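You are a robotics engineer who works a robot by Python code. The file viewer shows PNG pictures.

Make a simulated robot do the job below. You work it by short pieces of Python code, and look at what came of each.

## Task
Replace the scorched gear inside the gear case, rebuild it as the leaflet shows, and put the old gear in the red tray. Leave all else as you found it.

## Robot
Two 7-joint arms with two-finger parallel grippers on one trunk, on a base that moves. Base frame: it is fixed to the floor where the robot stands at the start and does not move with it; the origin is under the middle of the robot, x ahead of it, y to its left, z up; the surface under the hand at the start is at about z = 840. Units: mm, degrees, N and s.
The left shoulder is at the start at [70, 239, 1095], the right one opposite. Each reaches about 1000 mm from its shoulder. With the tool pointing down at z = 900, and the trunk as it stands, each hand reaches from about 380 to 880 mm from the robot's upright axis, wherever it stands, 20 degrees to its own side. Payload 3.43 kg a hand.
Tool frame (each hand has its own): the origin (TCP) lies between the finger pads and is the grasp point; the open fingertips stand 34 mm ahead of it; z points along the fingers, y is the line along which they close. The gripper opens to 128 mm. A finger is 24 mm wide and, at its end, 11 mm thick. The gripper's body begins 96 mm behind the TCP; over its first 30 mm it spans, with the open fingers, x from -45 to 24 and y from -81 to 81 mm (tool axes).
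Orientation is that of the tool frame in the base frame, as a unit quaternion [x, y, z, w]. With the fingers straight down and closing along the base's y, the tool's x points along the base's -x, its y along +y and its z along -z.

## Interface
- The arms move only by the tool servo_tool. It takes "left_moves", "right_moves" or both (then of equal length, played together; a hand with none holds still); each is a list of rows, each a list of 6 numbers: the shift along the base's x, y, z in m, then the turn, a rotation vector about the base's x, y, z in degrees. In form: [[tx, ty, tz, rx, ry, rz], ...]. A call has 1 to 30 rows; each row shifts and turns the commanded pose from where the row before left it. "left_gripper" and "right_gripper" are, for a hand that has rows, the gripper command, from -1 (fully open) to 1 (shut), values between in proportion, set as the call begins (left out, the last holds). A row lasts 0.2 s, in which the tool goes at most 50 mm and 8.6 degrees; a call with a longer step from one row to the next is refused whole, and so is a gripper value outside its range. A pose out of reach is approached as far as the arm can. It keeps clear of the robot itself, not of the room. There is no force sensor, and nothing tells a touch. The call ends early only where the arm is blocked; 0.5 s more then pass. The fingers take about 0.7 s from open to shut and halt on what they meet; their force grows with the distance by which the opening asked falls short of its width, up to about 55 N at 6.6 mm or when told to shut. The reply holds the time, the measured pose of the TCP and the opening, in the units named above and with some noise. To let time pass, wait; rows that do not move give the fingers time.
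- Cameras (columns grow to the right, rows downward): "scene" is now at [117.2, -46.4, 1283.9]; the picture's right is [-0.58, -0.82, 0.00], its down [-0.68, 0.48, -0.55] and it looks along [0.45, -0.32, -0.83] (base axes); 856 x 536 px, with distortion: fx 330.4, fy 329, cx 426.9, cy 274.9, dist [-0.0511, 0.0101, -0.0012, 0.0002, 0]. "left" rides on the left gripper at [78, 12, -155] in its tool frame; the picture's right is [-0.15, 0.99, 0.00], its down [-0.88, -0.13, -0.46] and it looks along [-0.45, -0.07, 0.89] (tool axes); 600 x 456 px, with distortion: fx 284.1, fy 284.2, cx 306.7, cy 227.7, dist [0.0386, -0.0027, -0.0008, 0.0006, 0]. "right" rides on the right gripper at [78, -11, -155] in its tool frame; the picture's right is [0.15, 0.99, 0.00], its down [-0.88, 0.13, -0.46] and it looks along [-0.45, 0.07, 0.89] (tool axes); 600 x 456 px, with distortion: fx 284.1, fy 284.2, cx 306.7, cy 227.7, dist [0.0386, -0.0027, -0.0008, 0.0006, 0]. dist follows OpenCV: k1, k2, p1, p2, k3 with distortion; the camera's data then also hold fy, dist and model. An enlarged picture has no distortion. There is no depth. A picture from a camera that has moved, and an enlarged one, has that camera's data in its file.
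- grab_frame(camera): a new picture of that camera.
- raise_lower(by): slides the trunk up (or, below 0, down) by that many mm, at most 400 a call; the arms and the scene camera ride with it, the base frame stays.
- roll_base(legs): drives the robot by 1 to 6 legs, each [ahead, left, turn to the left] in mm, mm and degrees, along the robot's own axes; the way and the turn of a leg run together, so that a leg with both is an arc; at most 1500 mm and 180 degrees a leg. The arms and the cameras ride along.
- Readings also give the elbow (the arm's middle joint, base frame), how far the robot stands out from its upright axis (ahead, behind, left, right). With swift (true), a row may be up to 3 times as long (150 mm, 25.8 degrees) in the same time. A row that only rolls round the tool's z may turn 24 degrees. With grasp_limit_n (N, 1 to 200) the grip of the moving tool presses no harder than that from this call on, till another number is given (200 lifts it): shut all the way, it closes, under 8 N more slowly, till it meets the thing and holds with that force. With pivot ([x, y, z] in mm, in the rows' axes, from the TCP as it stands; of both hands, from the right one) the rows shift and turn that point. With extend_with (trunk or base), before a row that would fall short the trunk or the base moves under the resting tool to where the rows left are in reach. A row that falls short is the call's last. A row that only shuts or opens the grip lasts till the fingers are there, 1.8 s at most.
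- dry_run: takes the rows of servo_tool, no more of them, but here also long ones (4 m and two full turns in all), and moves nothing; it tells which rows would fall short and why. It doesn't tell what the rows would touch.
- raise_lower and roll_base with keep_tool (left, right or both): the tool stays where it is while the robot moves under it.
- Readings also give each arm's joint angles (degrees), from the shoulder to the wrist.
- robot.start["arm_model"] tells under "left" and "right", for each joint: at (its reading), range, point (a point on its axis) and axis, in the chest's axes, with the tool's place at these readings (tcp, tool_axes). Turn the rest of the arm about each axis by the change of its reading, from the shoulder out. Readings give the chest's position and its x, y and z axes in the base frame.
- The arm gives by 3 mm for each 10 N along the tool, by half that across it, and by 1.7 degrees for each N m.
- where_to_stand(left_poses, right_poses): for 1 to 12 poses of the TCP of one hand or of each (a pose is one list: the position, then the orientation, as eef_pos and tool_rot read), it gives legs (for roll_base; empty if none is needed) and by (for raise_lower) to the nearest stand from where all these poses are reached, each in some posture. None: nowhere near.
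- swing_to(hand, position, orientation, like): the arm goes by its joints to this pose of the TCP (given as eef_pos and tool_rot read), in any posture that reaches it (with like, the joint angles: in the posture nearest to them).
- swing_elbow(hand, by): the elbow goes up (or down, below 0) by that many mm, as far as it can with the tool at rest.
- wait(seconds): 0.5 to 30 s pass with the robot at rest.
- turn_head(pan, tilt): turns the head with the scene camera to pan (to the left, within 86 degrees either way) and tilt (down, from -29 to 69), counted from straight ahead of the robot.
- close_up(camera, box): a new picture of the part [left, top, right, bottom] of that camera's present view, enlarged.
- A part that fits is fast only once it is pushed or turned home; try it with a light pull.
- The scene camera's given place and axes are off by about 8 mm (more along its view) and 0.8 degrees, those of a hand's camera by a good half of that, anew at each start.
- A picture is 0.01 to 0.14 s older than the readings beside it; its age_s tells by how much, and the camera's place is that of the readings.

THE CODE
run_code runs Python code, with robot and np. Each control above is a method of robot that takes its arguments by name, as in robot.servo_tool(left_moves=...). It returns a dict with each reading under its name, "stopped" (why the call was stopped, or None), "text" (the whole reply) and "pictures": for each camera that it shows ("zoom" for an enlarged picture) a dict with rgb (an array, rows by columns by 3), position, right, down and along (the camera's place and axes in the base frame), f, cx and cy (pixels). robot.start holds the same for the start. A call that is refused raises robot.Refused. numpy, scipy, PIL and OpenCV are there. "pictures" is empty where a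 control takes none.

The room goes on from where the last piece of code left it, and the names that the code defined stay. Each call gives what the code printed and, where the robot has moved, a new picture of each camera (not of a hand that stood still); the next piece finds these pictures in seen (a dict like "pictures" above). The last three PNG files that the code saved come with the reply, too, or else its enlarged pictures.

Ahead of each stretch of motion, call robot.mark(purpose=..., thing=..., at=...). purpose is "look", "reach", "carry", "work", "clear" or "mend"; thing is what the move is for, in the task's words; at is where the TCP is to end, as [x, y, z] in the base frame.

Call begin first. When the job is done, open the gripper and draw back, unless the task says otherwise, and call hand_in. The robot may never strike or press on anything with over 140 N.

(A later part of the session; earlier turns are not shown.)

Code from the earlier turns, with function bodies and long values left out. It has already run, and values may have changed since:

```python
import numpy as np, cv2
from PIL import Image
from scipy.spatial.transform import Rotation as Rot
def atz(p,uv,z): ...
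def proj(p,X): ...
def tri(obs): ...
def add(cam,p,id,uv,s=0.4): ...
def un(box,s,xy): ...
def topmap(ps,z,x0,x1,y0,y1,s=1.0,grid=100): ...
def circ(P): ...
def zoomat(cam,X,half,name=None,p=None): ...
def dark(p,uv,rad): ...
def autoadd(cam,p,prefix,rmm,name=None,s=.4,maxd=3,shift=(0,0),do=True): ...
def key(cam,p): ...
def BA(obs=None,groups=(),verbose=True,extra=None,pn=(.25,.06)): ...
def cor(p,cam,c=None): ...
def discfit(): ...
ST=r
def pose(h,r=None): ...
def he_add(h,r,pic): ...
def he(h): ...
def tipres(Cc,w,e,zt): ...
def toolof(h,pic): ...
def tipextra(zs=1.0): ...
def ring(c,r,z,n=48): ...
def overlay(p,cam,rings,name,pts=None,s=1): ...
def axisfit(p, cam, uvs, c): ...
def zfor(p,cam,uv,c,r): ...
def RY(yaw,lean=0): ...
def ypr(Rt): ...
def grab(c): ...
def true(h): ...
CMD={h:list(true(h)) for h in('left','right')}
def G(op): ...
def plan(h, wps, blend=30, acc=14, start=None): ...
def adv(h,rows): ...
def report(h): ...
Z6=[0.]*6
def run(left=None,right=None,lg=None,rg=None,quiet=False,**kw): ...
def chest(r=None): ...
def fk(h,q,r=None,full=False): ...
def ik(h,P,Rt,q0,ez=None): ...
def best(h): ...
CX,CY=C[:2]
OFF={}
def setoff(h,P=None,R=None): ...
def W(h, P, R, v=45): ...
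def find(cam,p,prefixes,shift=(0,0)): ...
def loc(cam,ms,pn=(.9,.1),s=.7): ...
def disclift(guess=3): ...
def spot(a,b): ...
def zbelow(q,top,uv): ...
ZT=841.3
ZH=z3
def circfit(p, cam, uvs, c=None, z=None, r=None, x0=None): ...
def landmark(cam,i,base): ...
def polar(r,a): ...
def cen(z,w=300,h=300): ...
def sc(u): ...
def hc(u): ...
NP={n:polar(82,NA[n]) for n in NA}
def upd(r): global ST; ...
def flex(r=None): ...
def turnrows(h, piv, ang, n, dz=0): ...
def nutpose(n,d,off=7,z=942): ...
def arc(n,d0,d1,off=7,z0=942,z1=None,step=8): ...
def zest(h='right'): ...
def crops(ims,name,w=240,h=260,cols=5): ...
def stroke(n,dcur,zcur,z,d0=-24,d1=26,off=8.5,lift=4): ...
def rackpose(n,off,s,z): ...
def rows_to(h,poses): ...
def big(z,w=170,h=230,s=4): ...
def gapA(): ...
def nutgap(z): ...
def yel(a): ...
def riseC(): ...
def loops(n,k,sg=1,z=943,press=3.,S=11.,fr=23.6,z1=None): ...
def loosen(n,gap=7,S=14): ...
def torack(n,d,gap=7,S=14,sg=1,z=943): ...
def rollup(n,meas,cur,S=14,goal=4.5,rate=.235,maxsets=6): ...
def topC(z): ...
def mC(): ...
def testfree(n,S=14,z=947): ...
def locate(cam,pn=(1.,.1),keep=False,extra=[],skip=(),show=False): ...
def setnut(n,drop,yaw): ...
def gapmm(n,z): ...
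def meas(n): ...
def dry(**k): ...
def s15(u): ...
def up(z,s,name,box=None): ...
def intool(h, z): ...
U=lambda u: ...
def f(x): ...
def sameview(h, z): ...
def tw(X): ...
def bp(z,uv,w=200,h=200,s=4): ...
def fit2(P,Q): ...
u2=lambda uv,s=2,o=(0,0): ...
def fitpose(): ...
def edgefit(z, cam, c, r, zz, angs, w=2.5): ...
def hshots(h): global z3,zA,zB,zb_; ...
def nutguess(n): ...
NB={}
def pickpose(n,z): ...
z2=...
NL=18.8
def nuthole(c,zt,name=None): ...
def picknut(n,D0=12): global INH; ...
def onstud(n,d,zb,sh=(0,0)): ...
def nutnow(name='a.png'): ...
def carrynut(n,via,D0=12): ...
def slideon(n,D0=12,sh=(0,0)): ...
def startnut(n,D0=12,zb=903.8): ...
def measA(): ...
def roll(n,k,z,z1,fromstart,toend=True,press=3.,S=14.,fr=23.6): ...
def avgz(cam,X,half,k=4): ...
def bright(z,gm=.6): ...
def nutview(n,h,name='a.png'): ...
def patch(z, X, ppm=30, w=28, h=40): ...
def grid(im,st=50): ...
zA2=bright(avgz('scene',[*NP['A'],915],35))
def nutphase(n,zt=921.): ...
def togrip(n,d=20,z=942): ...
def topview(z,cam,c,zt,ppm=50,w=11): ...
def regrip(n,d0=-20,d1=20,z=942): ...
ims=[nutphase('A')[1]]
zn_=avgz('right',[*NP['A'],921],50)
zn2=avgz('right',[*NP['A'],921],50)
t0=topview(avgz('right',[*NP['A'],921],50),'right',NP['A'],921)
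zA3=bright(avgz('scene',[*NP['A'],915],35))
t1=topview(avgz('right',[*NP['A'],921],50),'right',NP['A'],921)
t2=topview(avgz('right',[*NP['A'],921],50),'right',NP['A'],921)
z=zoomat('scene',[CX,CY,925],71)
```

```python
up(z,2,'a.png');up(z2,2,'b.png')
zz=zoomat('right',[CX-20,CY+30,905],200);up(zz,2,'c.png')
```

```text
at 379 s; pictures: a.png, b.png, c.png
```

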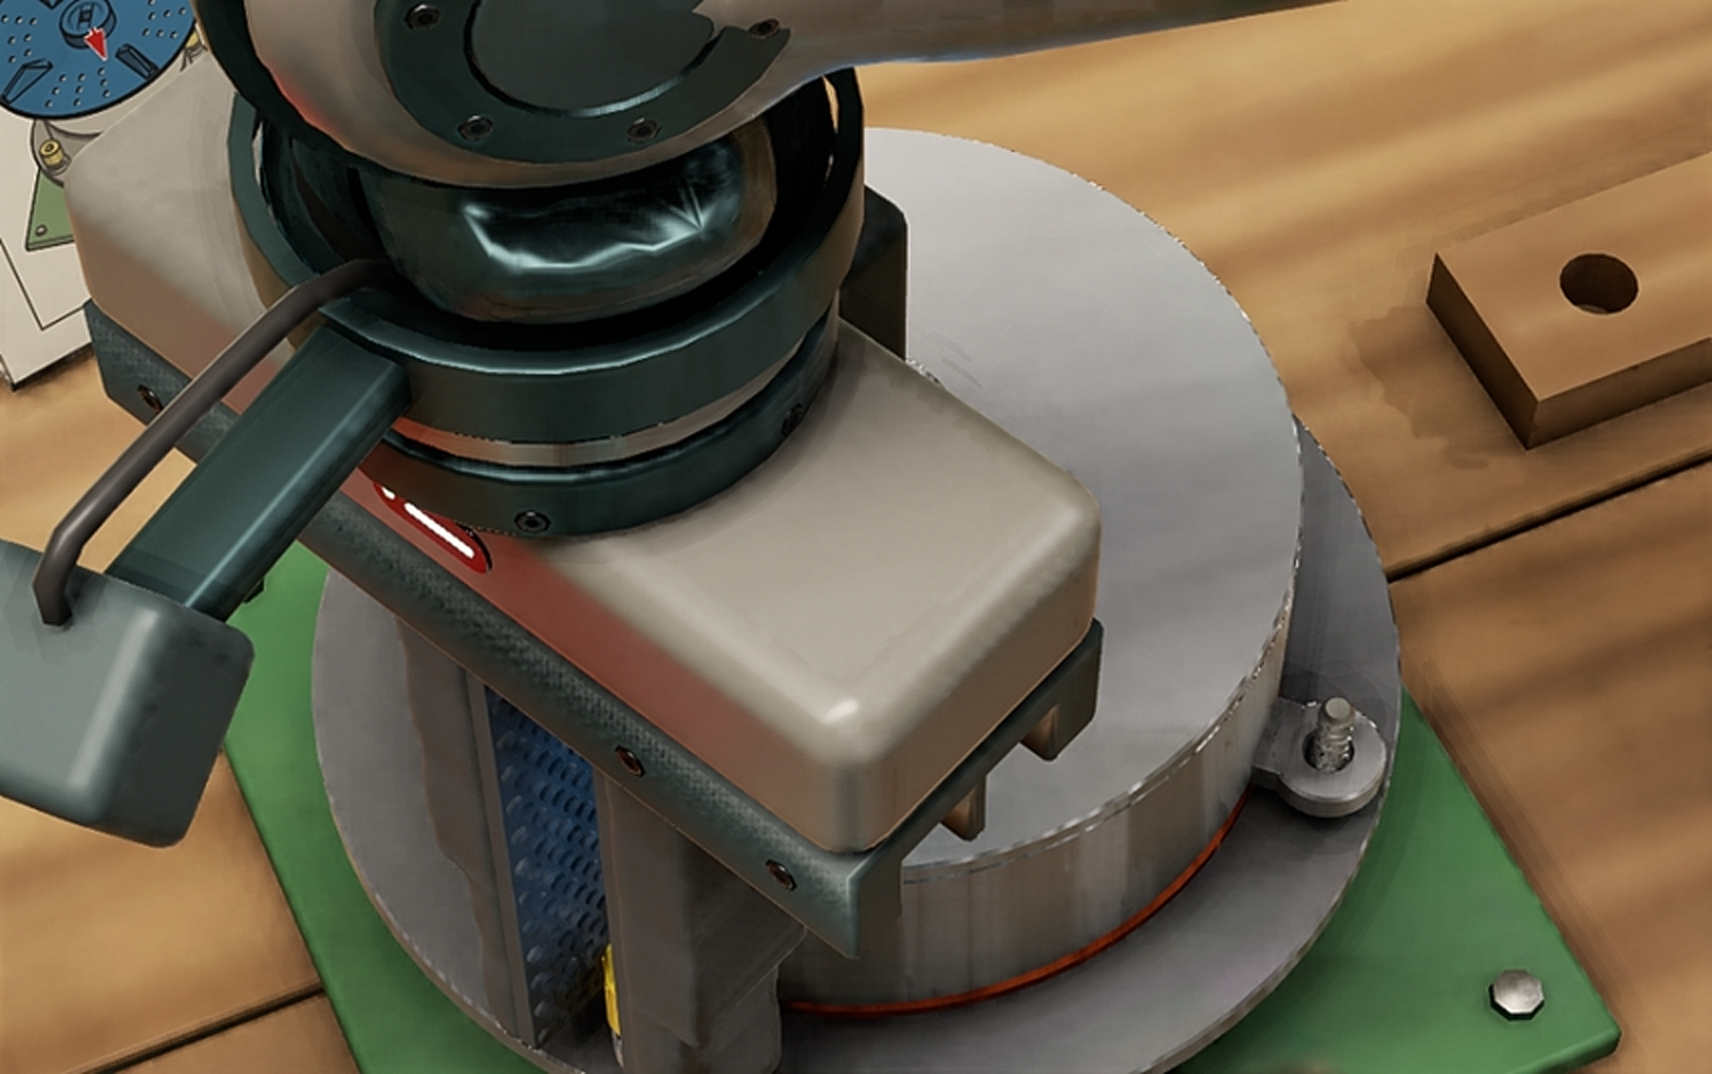

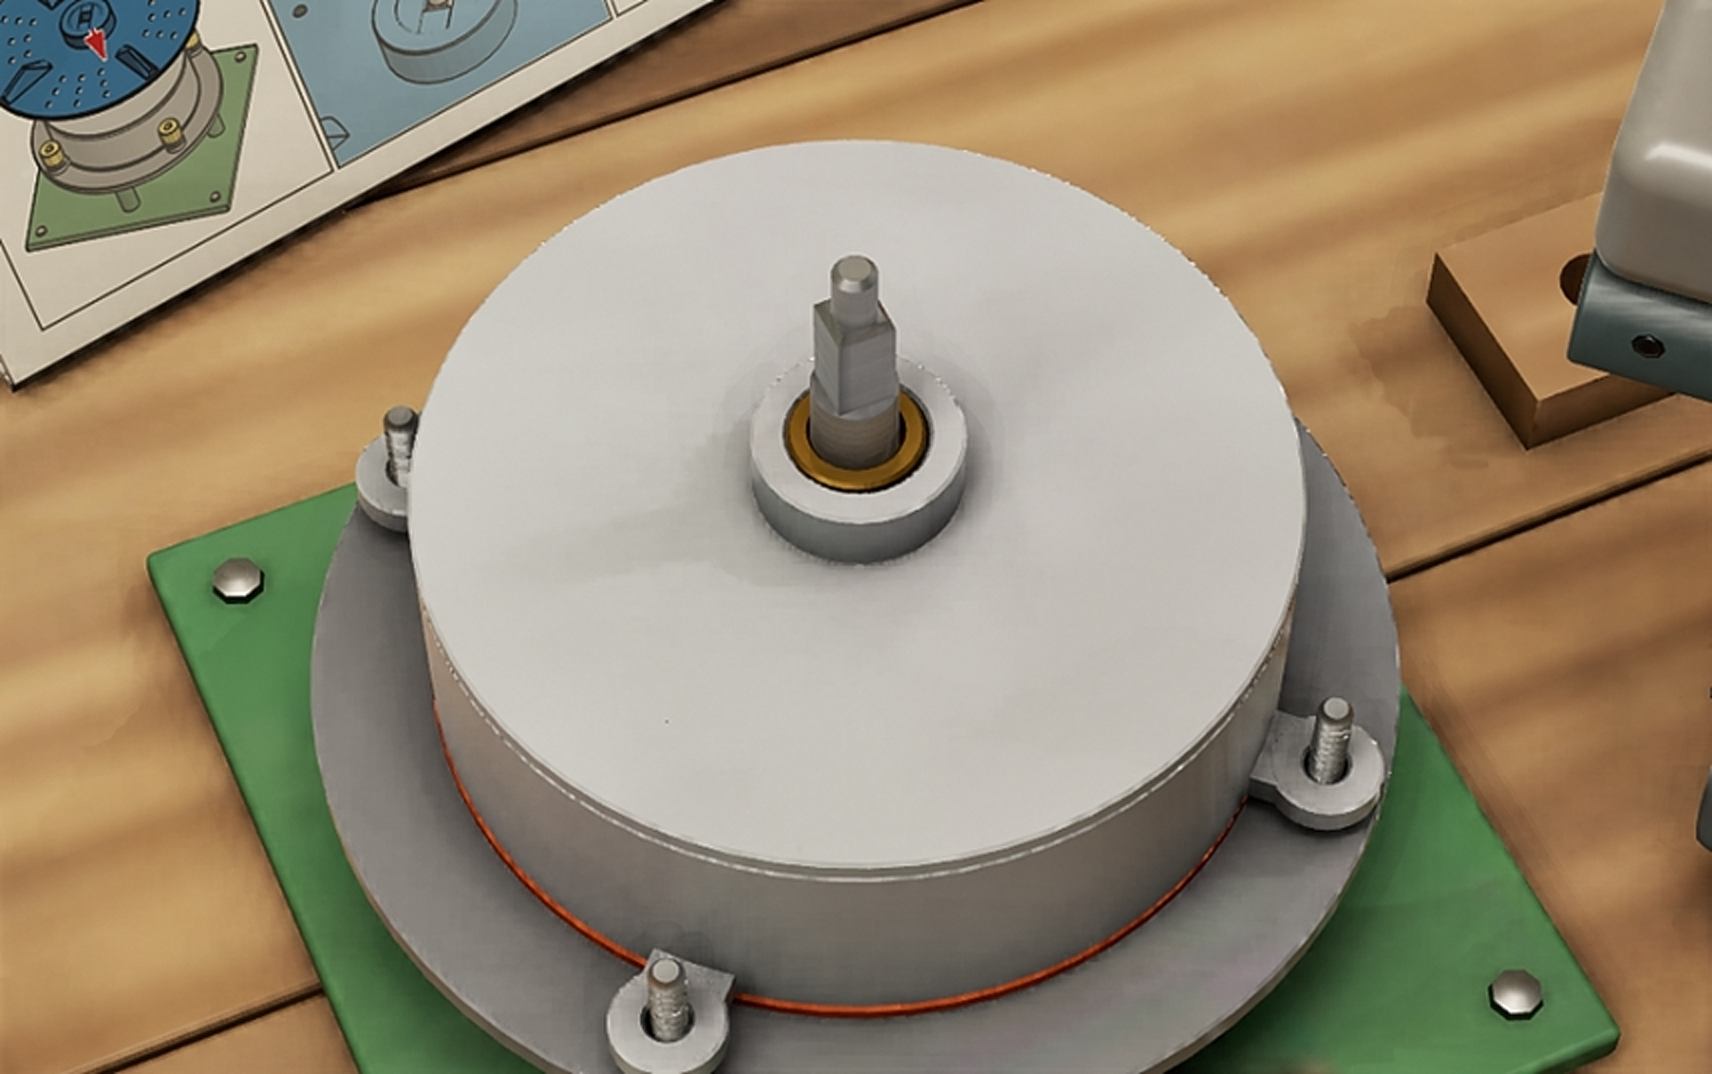

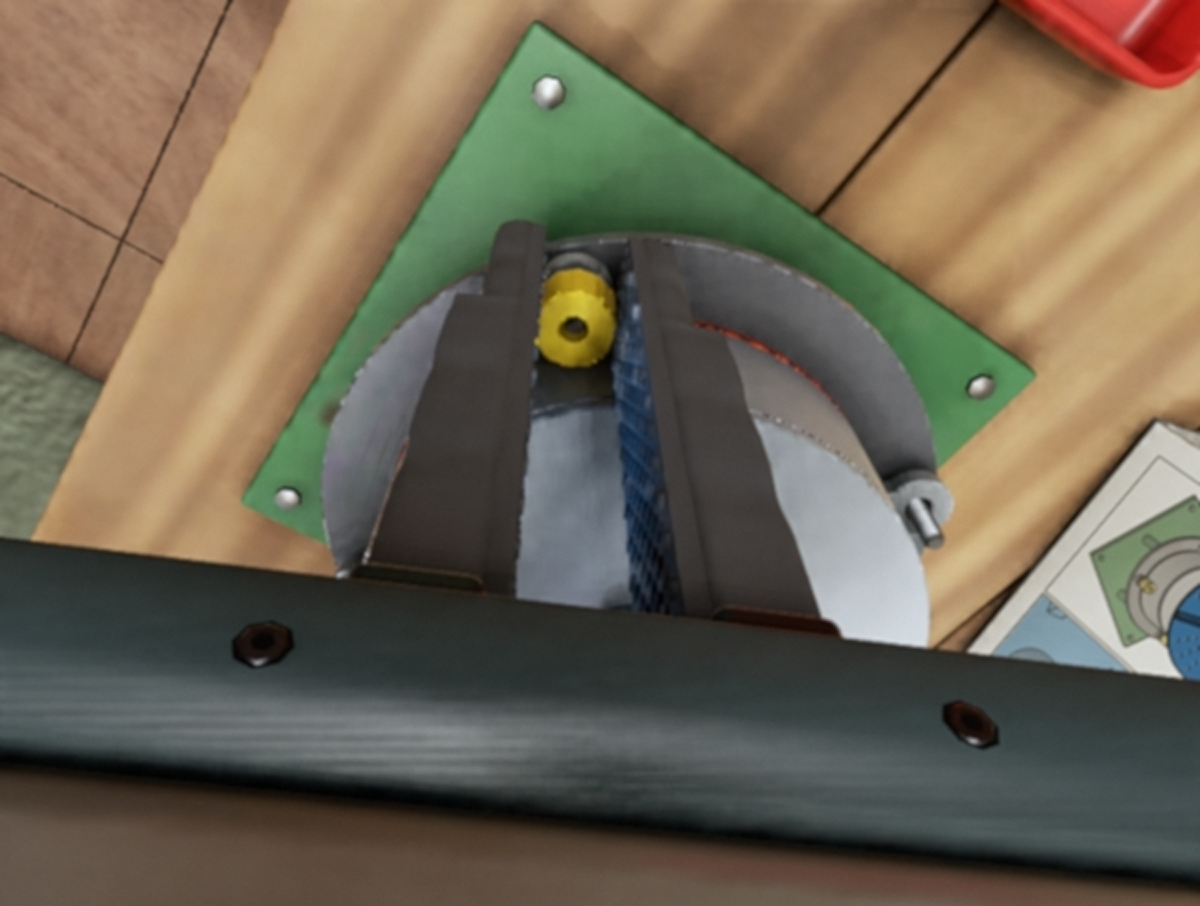

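```python
def lugB(z=None,show=None):
    if z is None: locate('scene');z=avgz('scene',[*NP['B'],905],35,2)
    im=patch(z,[*NP['B'],905],20).astype(np.float32);g_=cv2.GaussianBlur(im.mean(2),(0,0),2)[:,255:305].mean(1);d=np.gradient(g_)
    i=570+np.argmin(d[570:680]);ii=[k for k in range(572,678) if d[k]<d[k-1] and d[k]<=d[k+1] and d[k]<-.35];print('edges',ii,[round(float(d[k]),1) for k in ii]);return im.astype(np.uint8)
b0=lugB(z2);b1=lugB()
robot.mark(purpose="mend",thing="yellow nut",at=nutpose('A',20,8,942)[0])
run(right=arc('A',-20,20,8,942,step=8.1),quiet=True);nutphase('A')
b2=lugB();Image.fromarray(grid(np.hstack([b0,b1,b2]))).save('a.png')
```

```text
mm of picture per mm of height 0.54; edges [575, 594, 623, 645] [-0.4, -10.6, -0.5, -8.3]
loc scene 6 [ 0.06  0.15 -0.08 -0.03  0.02  0.  ] med res 0.21
mm of picture per mm of height 0.541; edges [602] [-5.3]
  nut phase 22.4 amp 0.14 | hand yaw -39.95 cmd -39.89 | rel 2.3 | open 17.8 c [-0.32  0.04]
loc scene 6 [ 0.06  0.15 -0.07 -0.03  0.02  0.  ] med res 0.21
mm of picture per mm of height 0.541; edges [578, 629] [-6.0, -6.6]
at 380 s; pictures: scene, right, a.png
```

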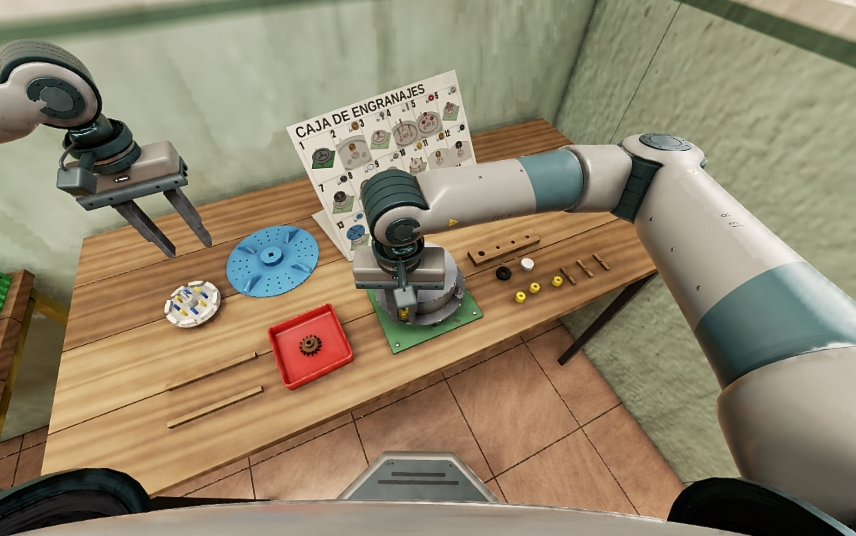

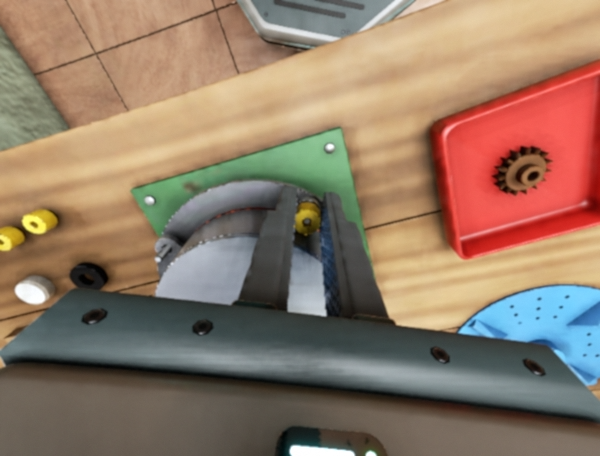

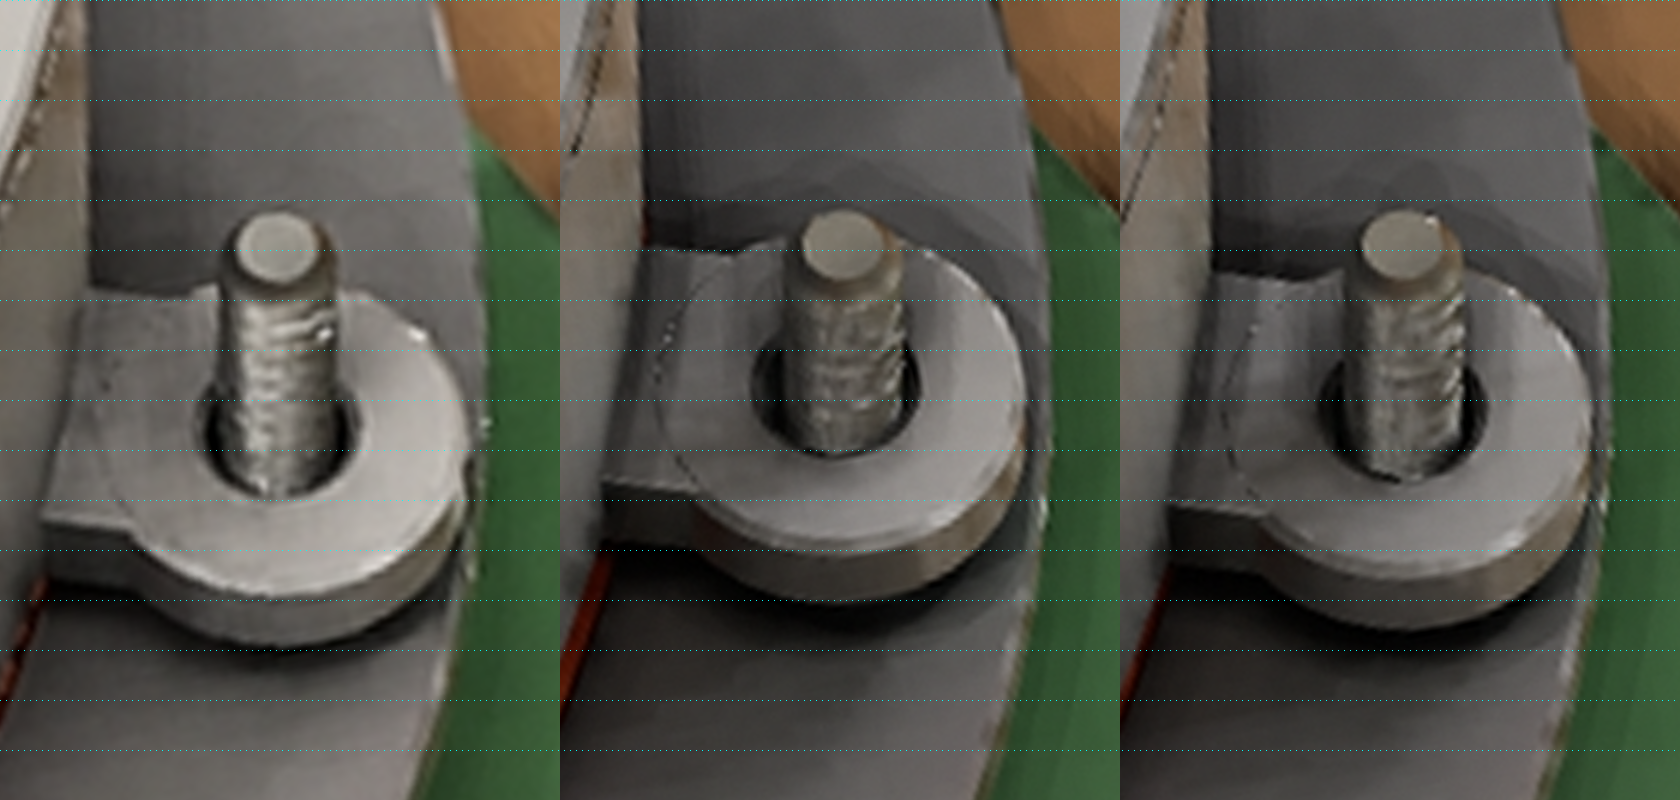

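```python
run(right=[Z6]+arc('A',20,-10,8,942,step=8.1),rg=25,quiet=True)
run(right=[Z6],rg=0,quiet=True)
run(right=arc('A',-10,20,8,942,step=8.1),quiet=True);nutphase('A')
b3=lugB();Image.fromarray(grid(np.hstack([b0,b2,b3]))).save('a.png')
```

```text
nut phase 23.6 amp 0.14 | hand yaw -40.05 cmd -39.89 | rel 3.6 | open 17.1 c [-1.58 -1.47]
loc scene 6 [ 0.07  0.16 -0.07 -0.03  0.02  0.01] med res 0.21
mm of picture per mm of height 0.541; edges [585, 635] [-6.6, -6.1]
at 384 s; pictures: scene, a.png
```

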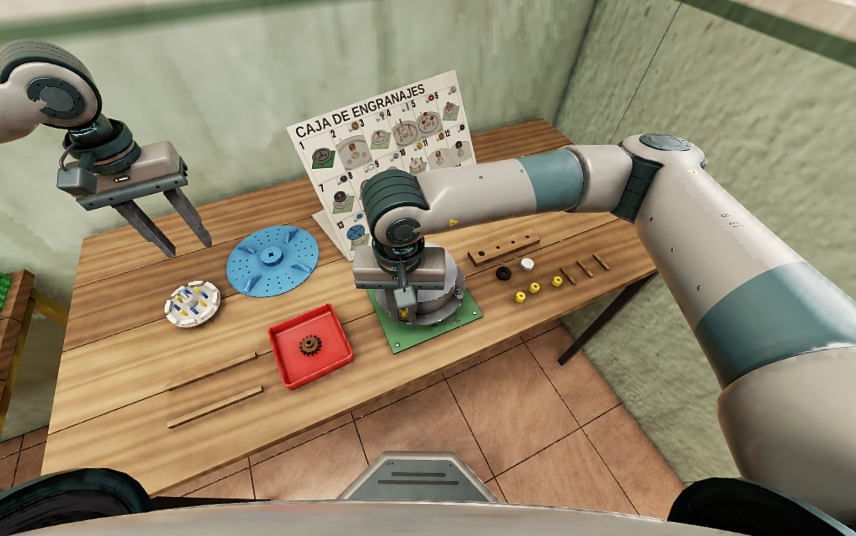

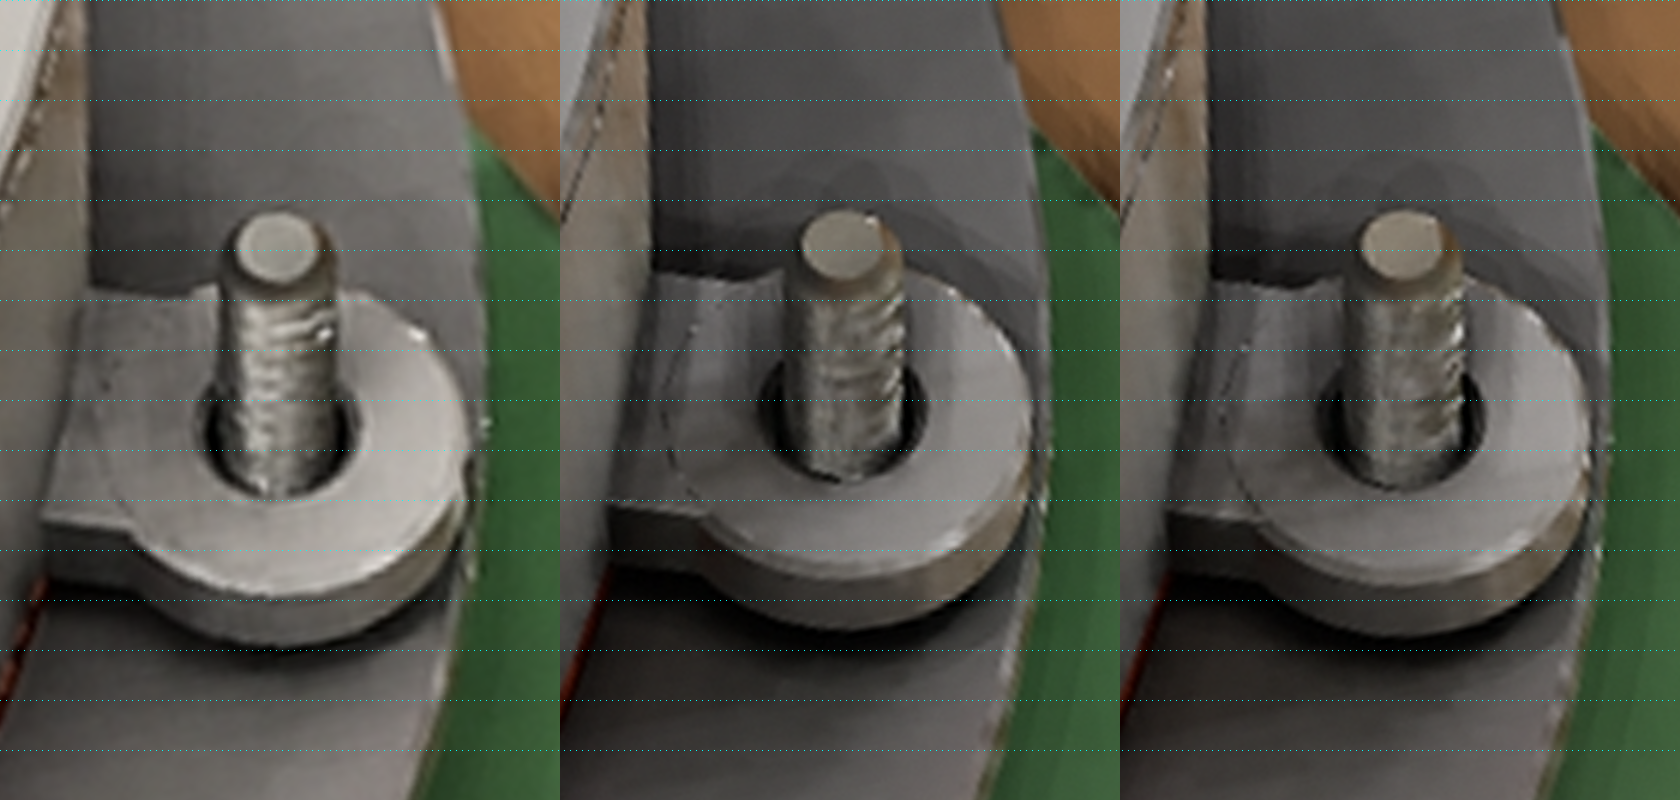

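```python
def tonext(n,m,via=None):
    p0=CMD['right'][0].copy();robot.mark(purpose="clear",thing="yellow nut",at=p0+[0,0,60])
    run(right=[Z6],rg=27,quiet=True)
    OFF['right']=(np.array([1.3,1.4,-.4]),Rot.from_rotvec([.1,.25,0],degrees=True));P,R=pickpose(m,903)
    wp=[(p0+[0,0,22],None,16),(p0+[0,0,60 if via is None else 100],None,30)]+(via or [])+[W('right',np.array(P)+[(p0[0]-P[0])*.1,(p0[1]-P[1])*.1,85],R),W('right',P,R,22)]
    rr=plan('right',wp,blend=[3,18]+[40]*len(via or [])+[40])
    if not dry(right=rr): return
    robot.mark(purpose="reach",thing="yellow nut",at=pickpose(m,881)[0]);run(right=rr)
    locate('right');c,a=nuthole(NB[m],ZT+NL,'a.png');print('nut moved',c-NB[m]);NB[m]=c
tonext('A','C')
locate('scene');z=zoomat('scene',[CX,CY,925],71);ZT1=z
def cmp(zs,X,ppm=6,w=200,h=200):
    return [patch(v,X,ppm,w,h) for v in zs]
a,b=cmp([z2,z],[CX,CY,925]);Image.fromarray(np.dstack([a.mean(2),b.mean(2),b.mean(2)]).astype(np.uint8)).save('b.png')
```

```text
every row is in reach
t 387.8 chest z 1266.6
right at [ 180.81 -342.98  903.26] ypr [-59.71  -0.38   0.2 ] err [ 1.36  0.45 -0.14] [-0.12 -0.11  0.29] read-true [-1.21 -0.82 -2.36] open 27.3 j [73.9, 46.0, -90.3, 119.0, -106.2, 84.7, -86.9]
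loc right 3 [-0.34 -0.12 -0.14 -0.   -0.06  0.  ] med res 0.54
  tool [ 180.31 -343.17  903.33] [-59.74  -0.39   0.16] off [ 0.86  0.26 -0.07] [-0.16 -0.08  0.26] ['boltB', 'boltC', 'hole0']
hole [ 177.49 -336.63] r 3.27 res 0.02
nut moved [-0.02 -0.23]
loc scene 5 [ 0.07  0.18 -0.06 -0.04  0.02 -0.  ] med res 0.22
mm of picture per mm of height 0.577; mm of picture per mm of height 0.577;
at 388 s; pictures: scene, right, a.png, b.png
```

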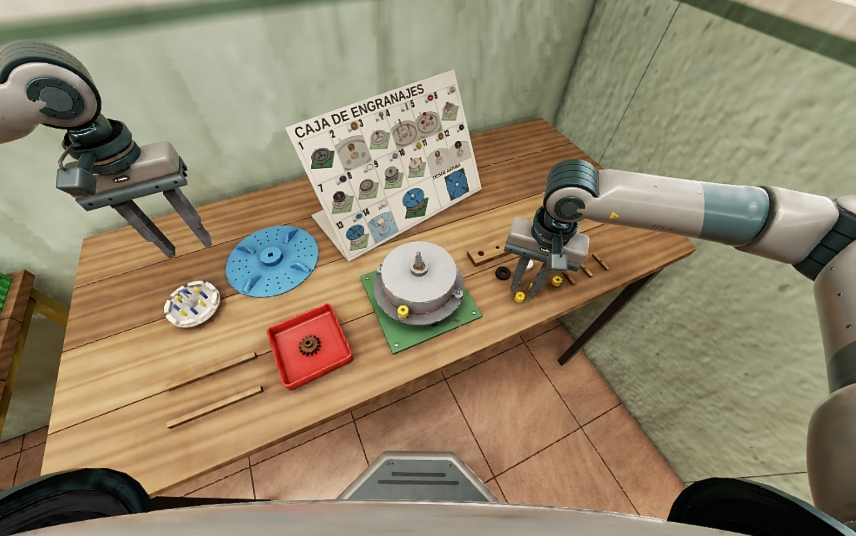

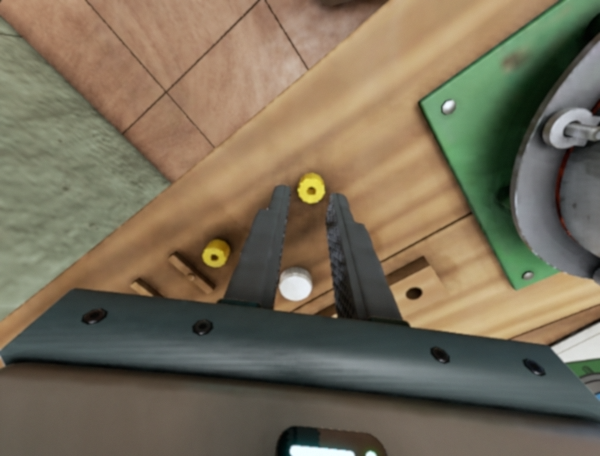

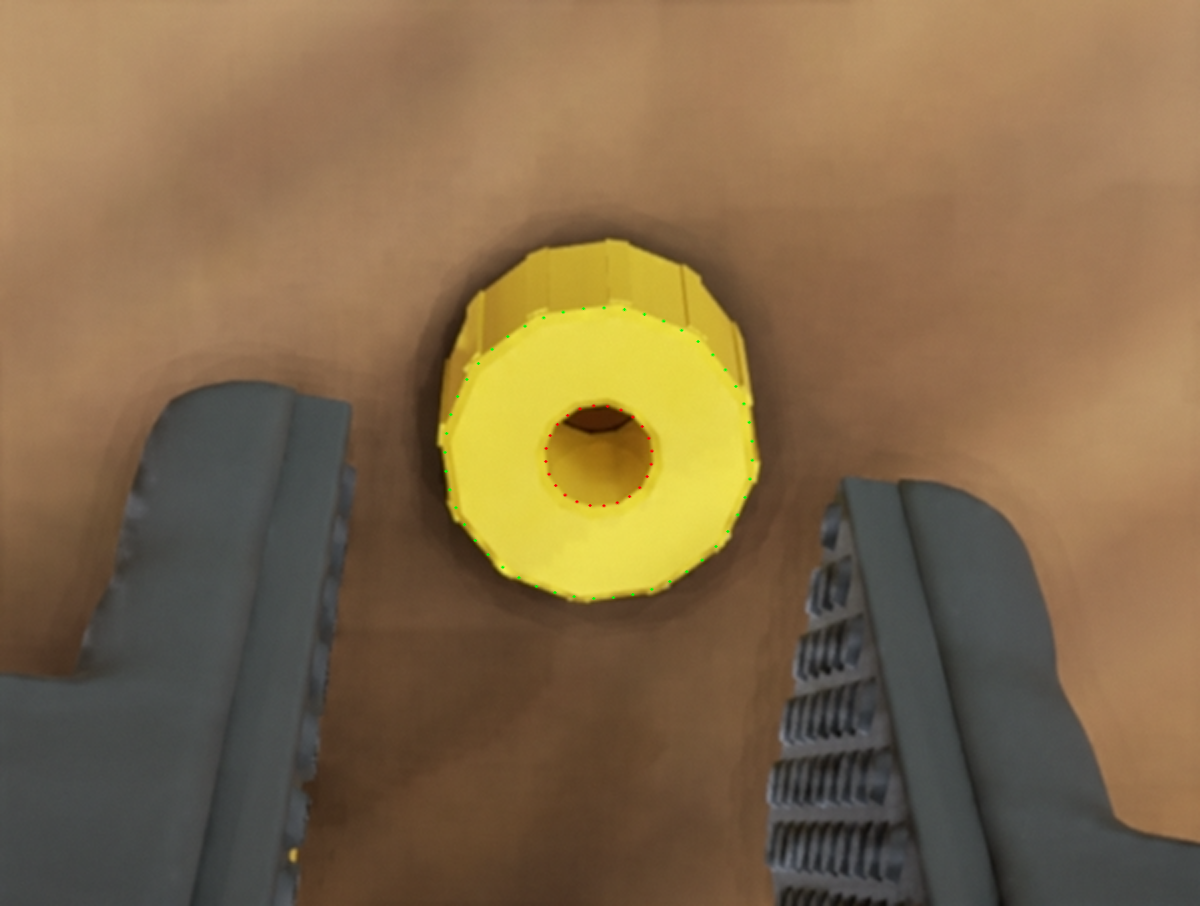

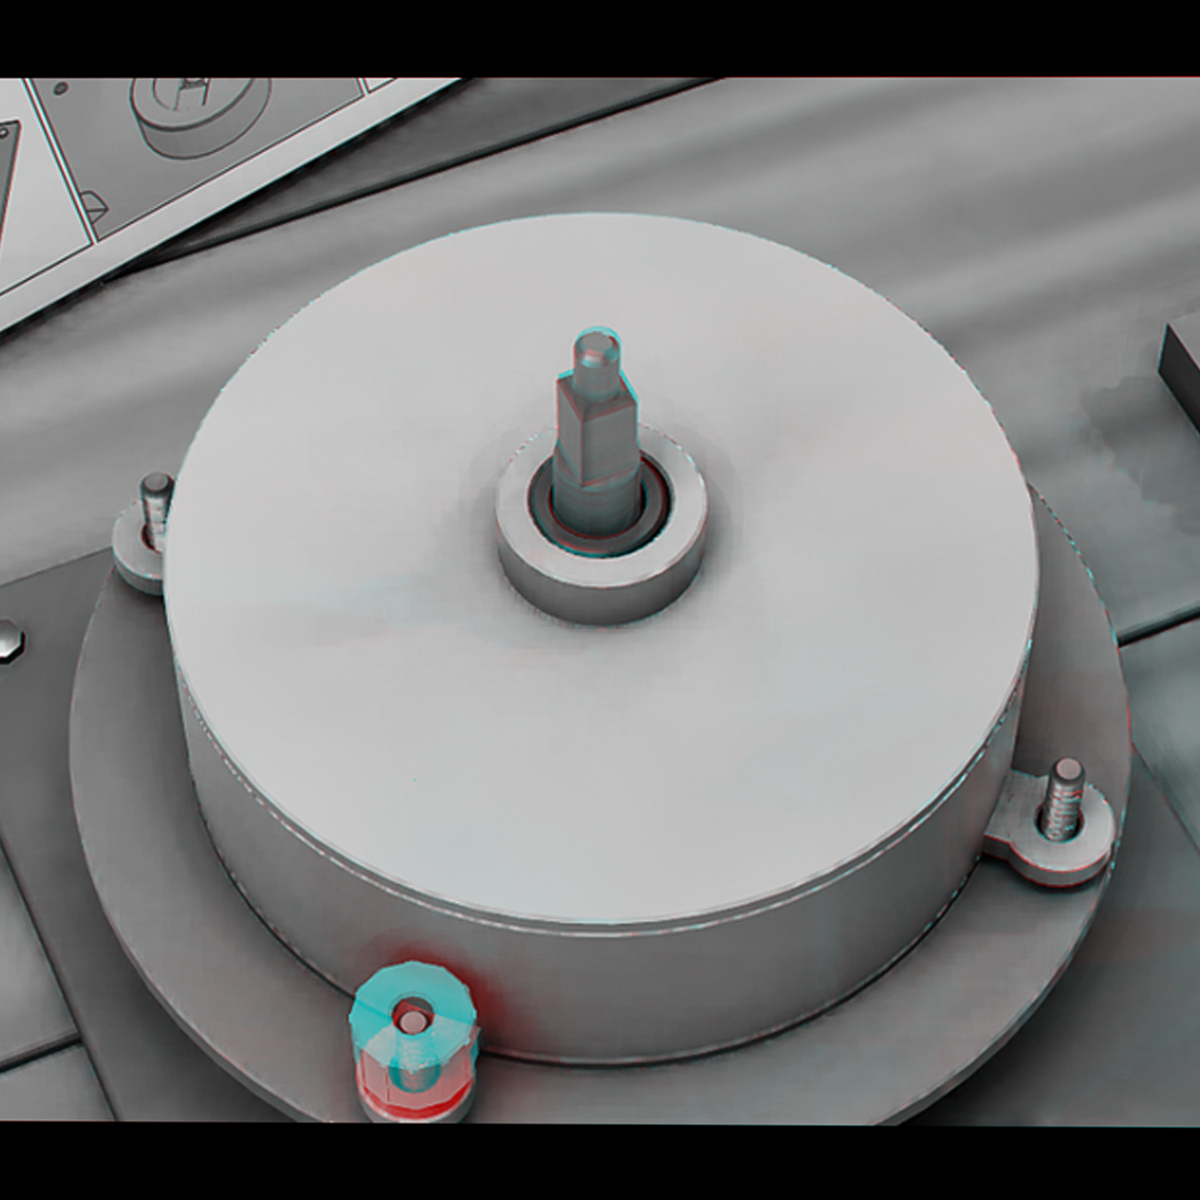

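```python
setoff('right')
a=picknut('C');Image.fromarray(a).save('c.png')
p0=CMD['right'][0].copy()
if abs(INH[0]-6.5)<2 and ST['right_opening']>15: B_=carrynut('C',[(p0+[10,5,118],None)])
```

```text
off right [ 0.86  0.26 -0.07] [-0.16 -0.08  0.26]
t 389.4 chest z 1266.3
right at [ 179.98 -340.64  881.94] ypr [-60.32   0.19  -0.06] err [0.11 1.89 0.87] [-0.02  0.06 -0.06] read-true [-0.68 -1.96 -0.94] open 18.3 j [72.8, 45.4, -92.1, 117.5, -107.5, 82.9, -86.7]
hole [ 177.35 -336.38] r 3.28 res 0.03
in hand [ 4.93 -0.16 21.85]
every row is in reach
t 392.5 chest z 1263.1
right at [ 362.81 -250.36  963.28] ypr [-47.95  -0.12   0.07] err [0.62 1.24 0.13] [0.01 0.02 0.05] read-true [ 0.49  0.26 -0.08] open 17.4 j [82.1, 18.8, -88.7, 97.0, -97.9, 89.5, -94.2]
loc right 5 [ 0.9   0.55  0.4  -0.1  -0.04  0.11] med res 0.26
  tool [ 364.03 -250.35  963.31] [-48.06  -0.21   0.1 ] off [1.84 1.25 0.16] [-0.04 -0.07 -0.06] ['boltB', 'hole0', 'hole1', 'hole2', 'hole3']
hole [ 360.68 -246.81] r 3.28 res 0.02
in hand [ 4.95 -0.17 21.85] bottom [ 360.75 -246.84  922.64]
off stud [ 0.58 -0.  ]
loc scene 7 [ 0.06  0.16 -0.07 -0.03  0.02  0.  ] med res 0.19
at 392 s; pictures: scene, right, c.png, a.png, b.png
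```

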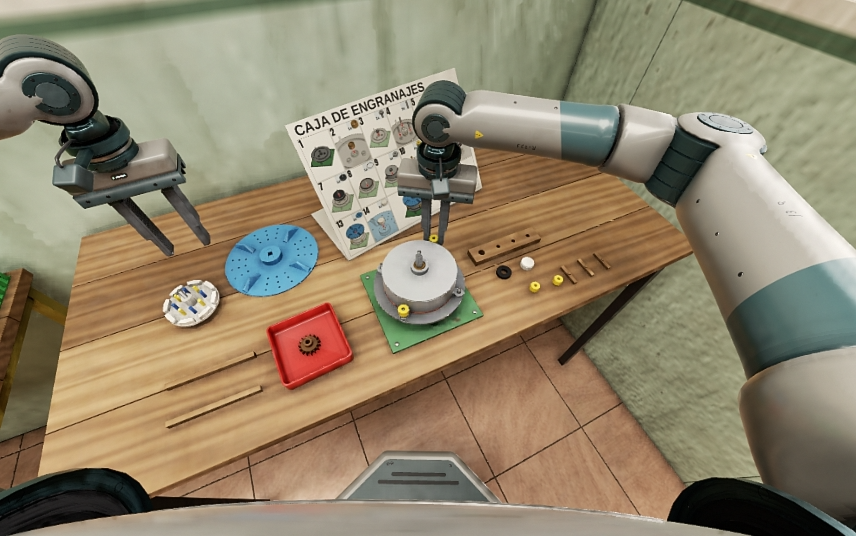

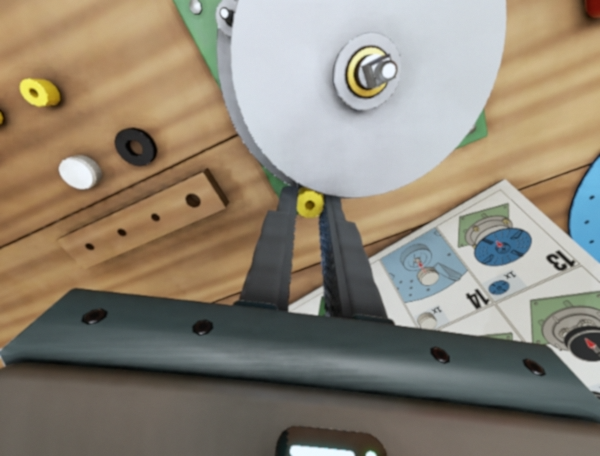

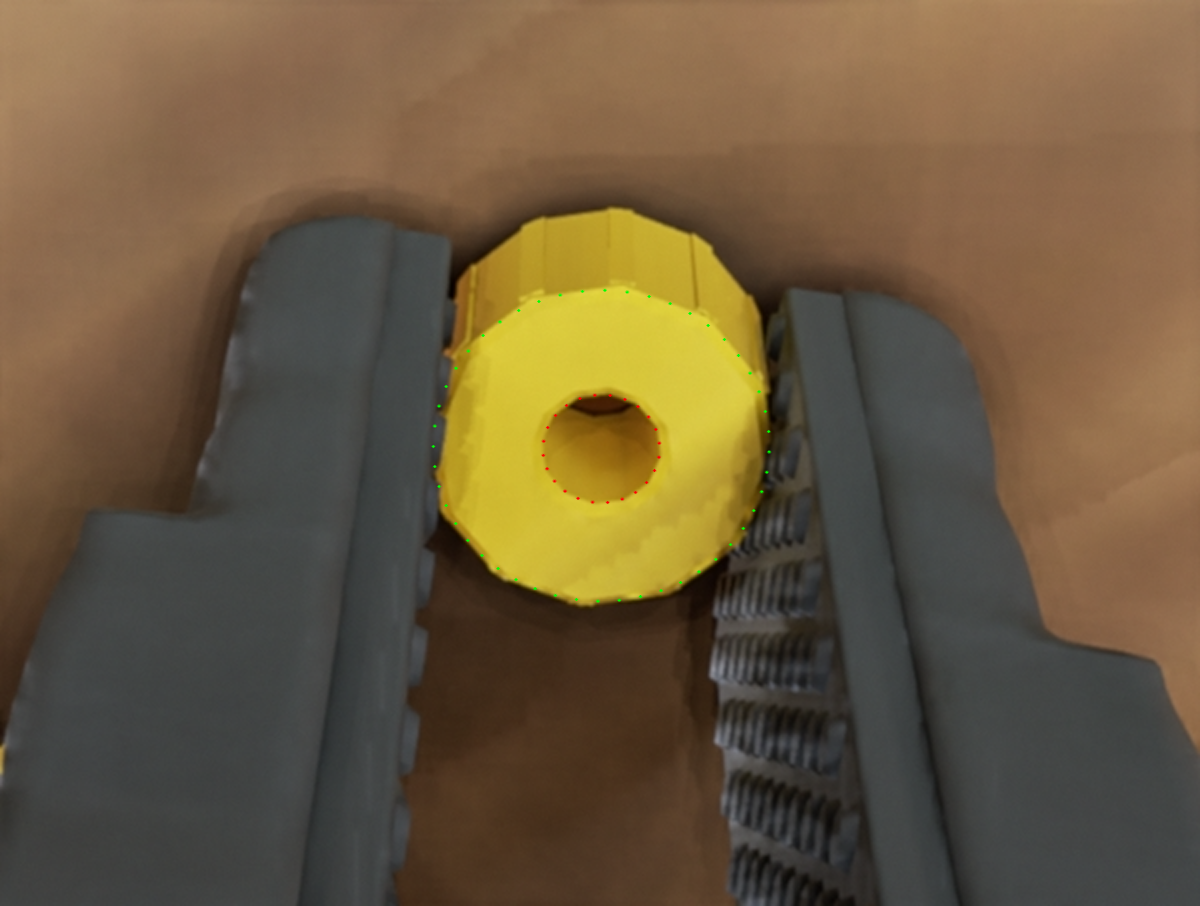

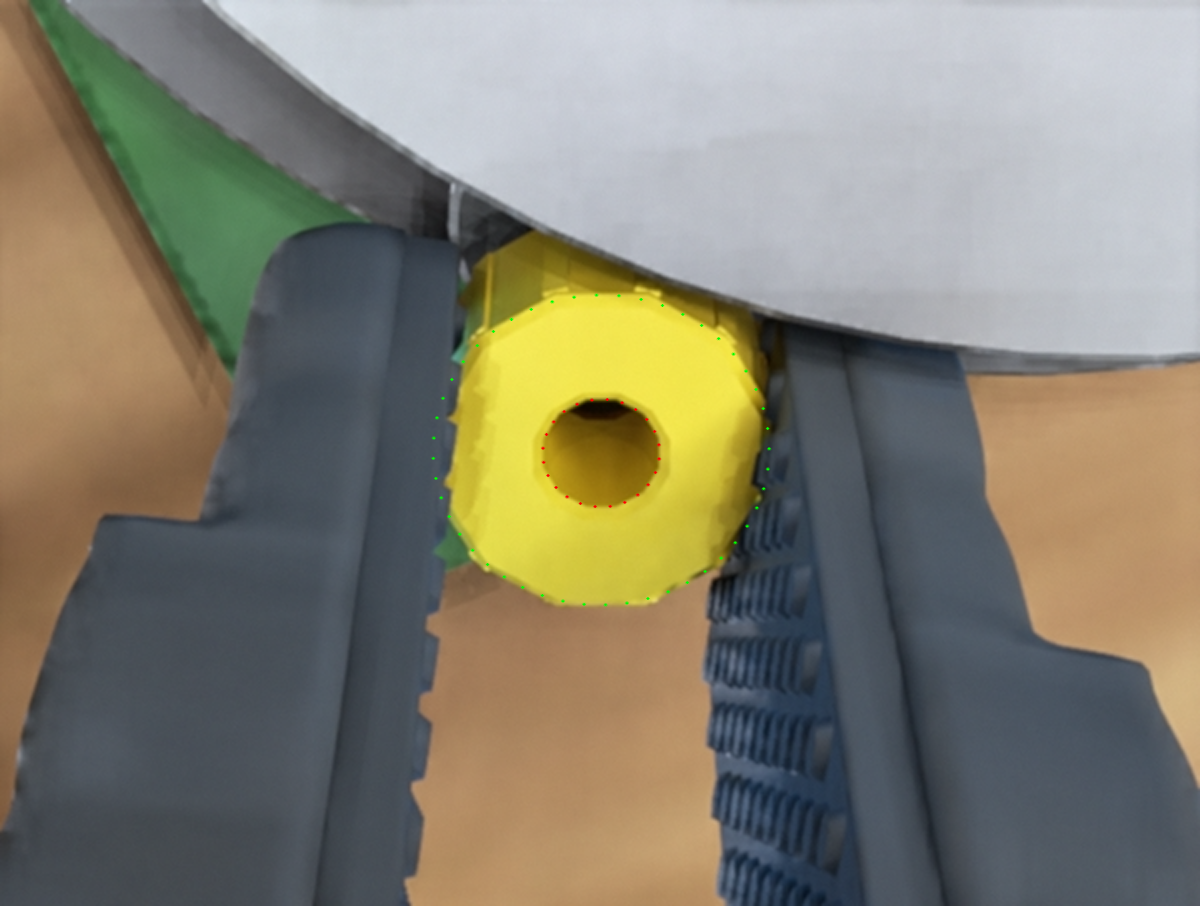

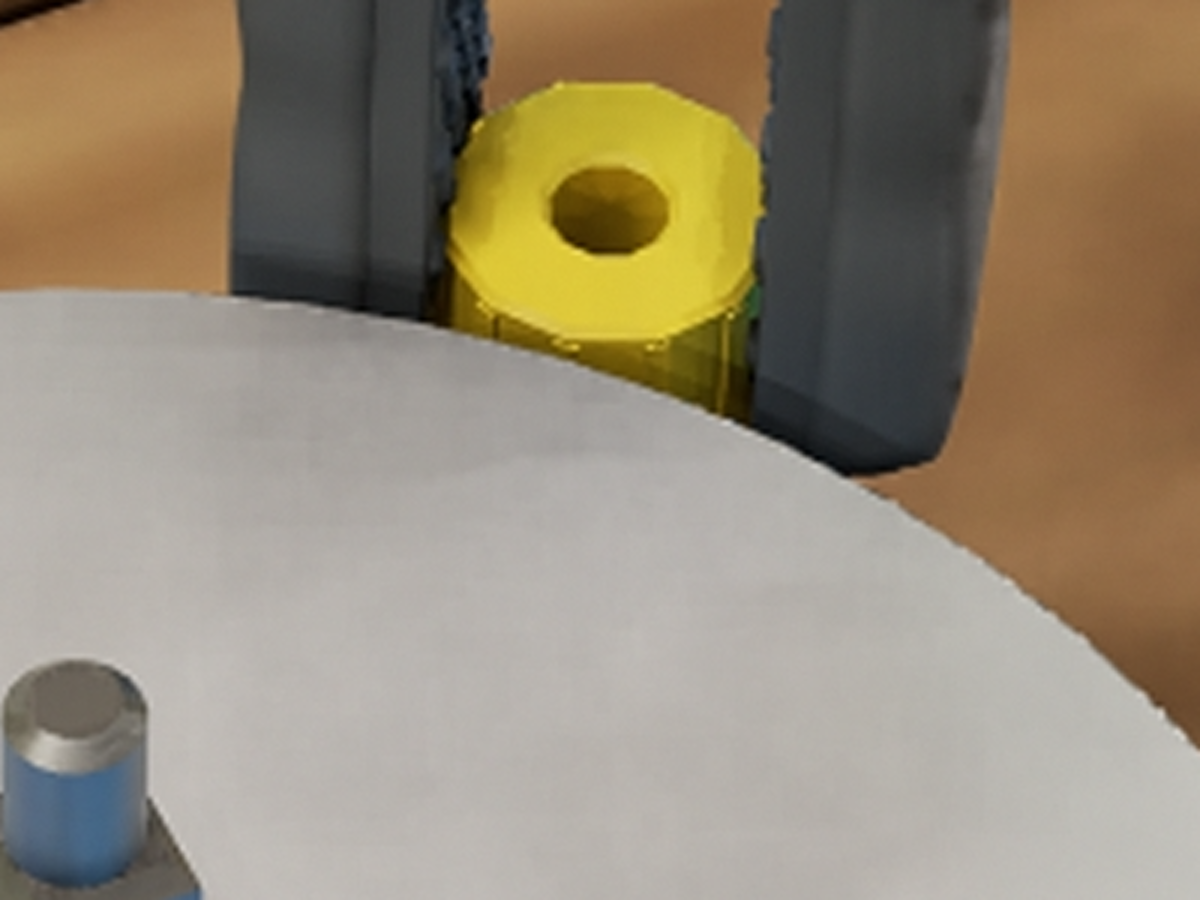

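```python
z=zoomat('scene',[*NP['C'],921],35);zh=zoomat('right',[360.68,-246.81,941.44],50)
print('nut',tri([(cor(z,'scene'),u2((610,207),3,(228,118))),(cor(zh,'right'),proj(cor(zh,'right'),[360.68,-246.81,941.44])[0])]),NP['C'])
zt_=zoomat('right',[CX,CY,975],50);up(zt_,2,'a.png')
zts=z
```

```text
nut (array([ 360.65, -246.88,  941.37]), [np.float64(0.07301063665592579), np.float64(0.07301063665587451)]) [ 360.17 -246.84]
at 392 s; pictures: a.png
```

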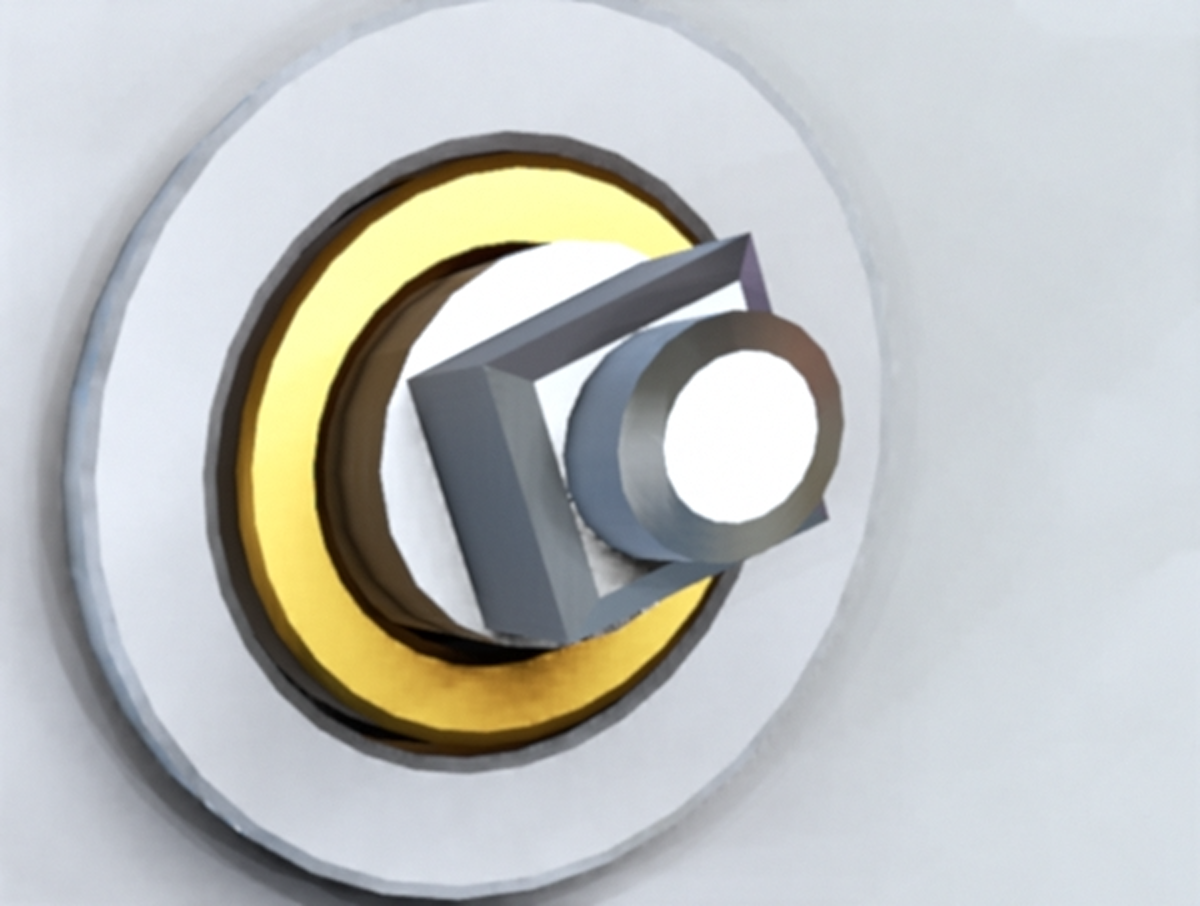

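```python
qz=cor(zt_,'right')
XT,e=tri([(cor(zts,'scene'),u2((77,700),3,(228,118))),(qz,u2((741,436)))]);print('tip',XT,e)
sq=[atz(qz,u2(p),981.6) for p in [(487,364),(749,233),(829,518),(567,645)]];print(np.round(sq,2),np.mean(sq,0),[round(float(np.degrees(np.arctan2(*(sq[(i+1)%4]-sq[i])[1::-1]))),1) for i in range(4)],[np.linalg.norm(sq[i]-sq[i-1]).round(2) for i in range(4)])
print('shoulder corner',atz(qz,u2((408,380)),965.8),'upper',sq[0])
circfit(zt_,'right',[u2(p) for p in[(205,490),(510,131),(460,772),(300,228),(290,705),(680,215),(690,650)]],z=953)
B_=slideon('C')
```

```text
tip [ 319.45 -175.15  992.69] [np.float64(0.17167248914271174), np.float64(0.17167248914258934)]
[[ 313.83 -178.4   981.6 ]
 [ 316.21 -169.41  981.6 ]
 [ 325.31 -171.78  981.6 ]
 [ 322.88 -181.05  981.6 ]] [ 319.56 -175.16  981.6 ] [75.2, -14.6, -104.7, 163.7] [np.float64(9.43), np.float64(9.3), np.float64(9.4), np.float64(9.58)]
shoulder corner [ 313.8  -178.52  965.8 ] upper [ 313.83 -178.4   981.6 ]
c [ 319.42 -176.07] z 953.00 r 11.77 res 0.24
off right [1.84 1.25 0.16] [-0.04 -0.07 -0.06]
loc right 4 [-0.13  0.13 -0.06 -0.01 -0.   -0.02] med res 0.1
  tool [ 363.31 -250.43  954.36] [-48.05  -0.18  -0.03] off [ 1.56  1.22 -0.14] [-0.19 -0.17 -0.12] ['hole0', 'hole1', 'hole2', 'hole3']
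hole [ 359.92 -246.92] r 3.29 res 0.02
in hand [ 4.95 -0.17 21.85] bottom [ 359.95 -246.97  913.69]
off stud [-0.22 -0.14] z 913.6874346634344
at 393 s; pictures: scene, right, a.png
```

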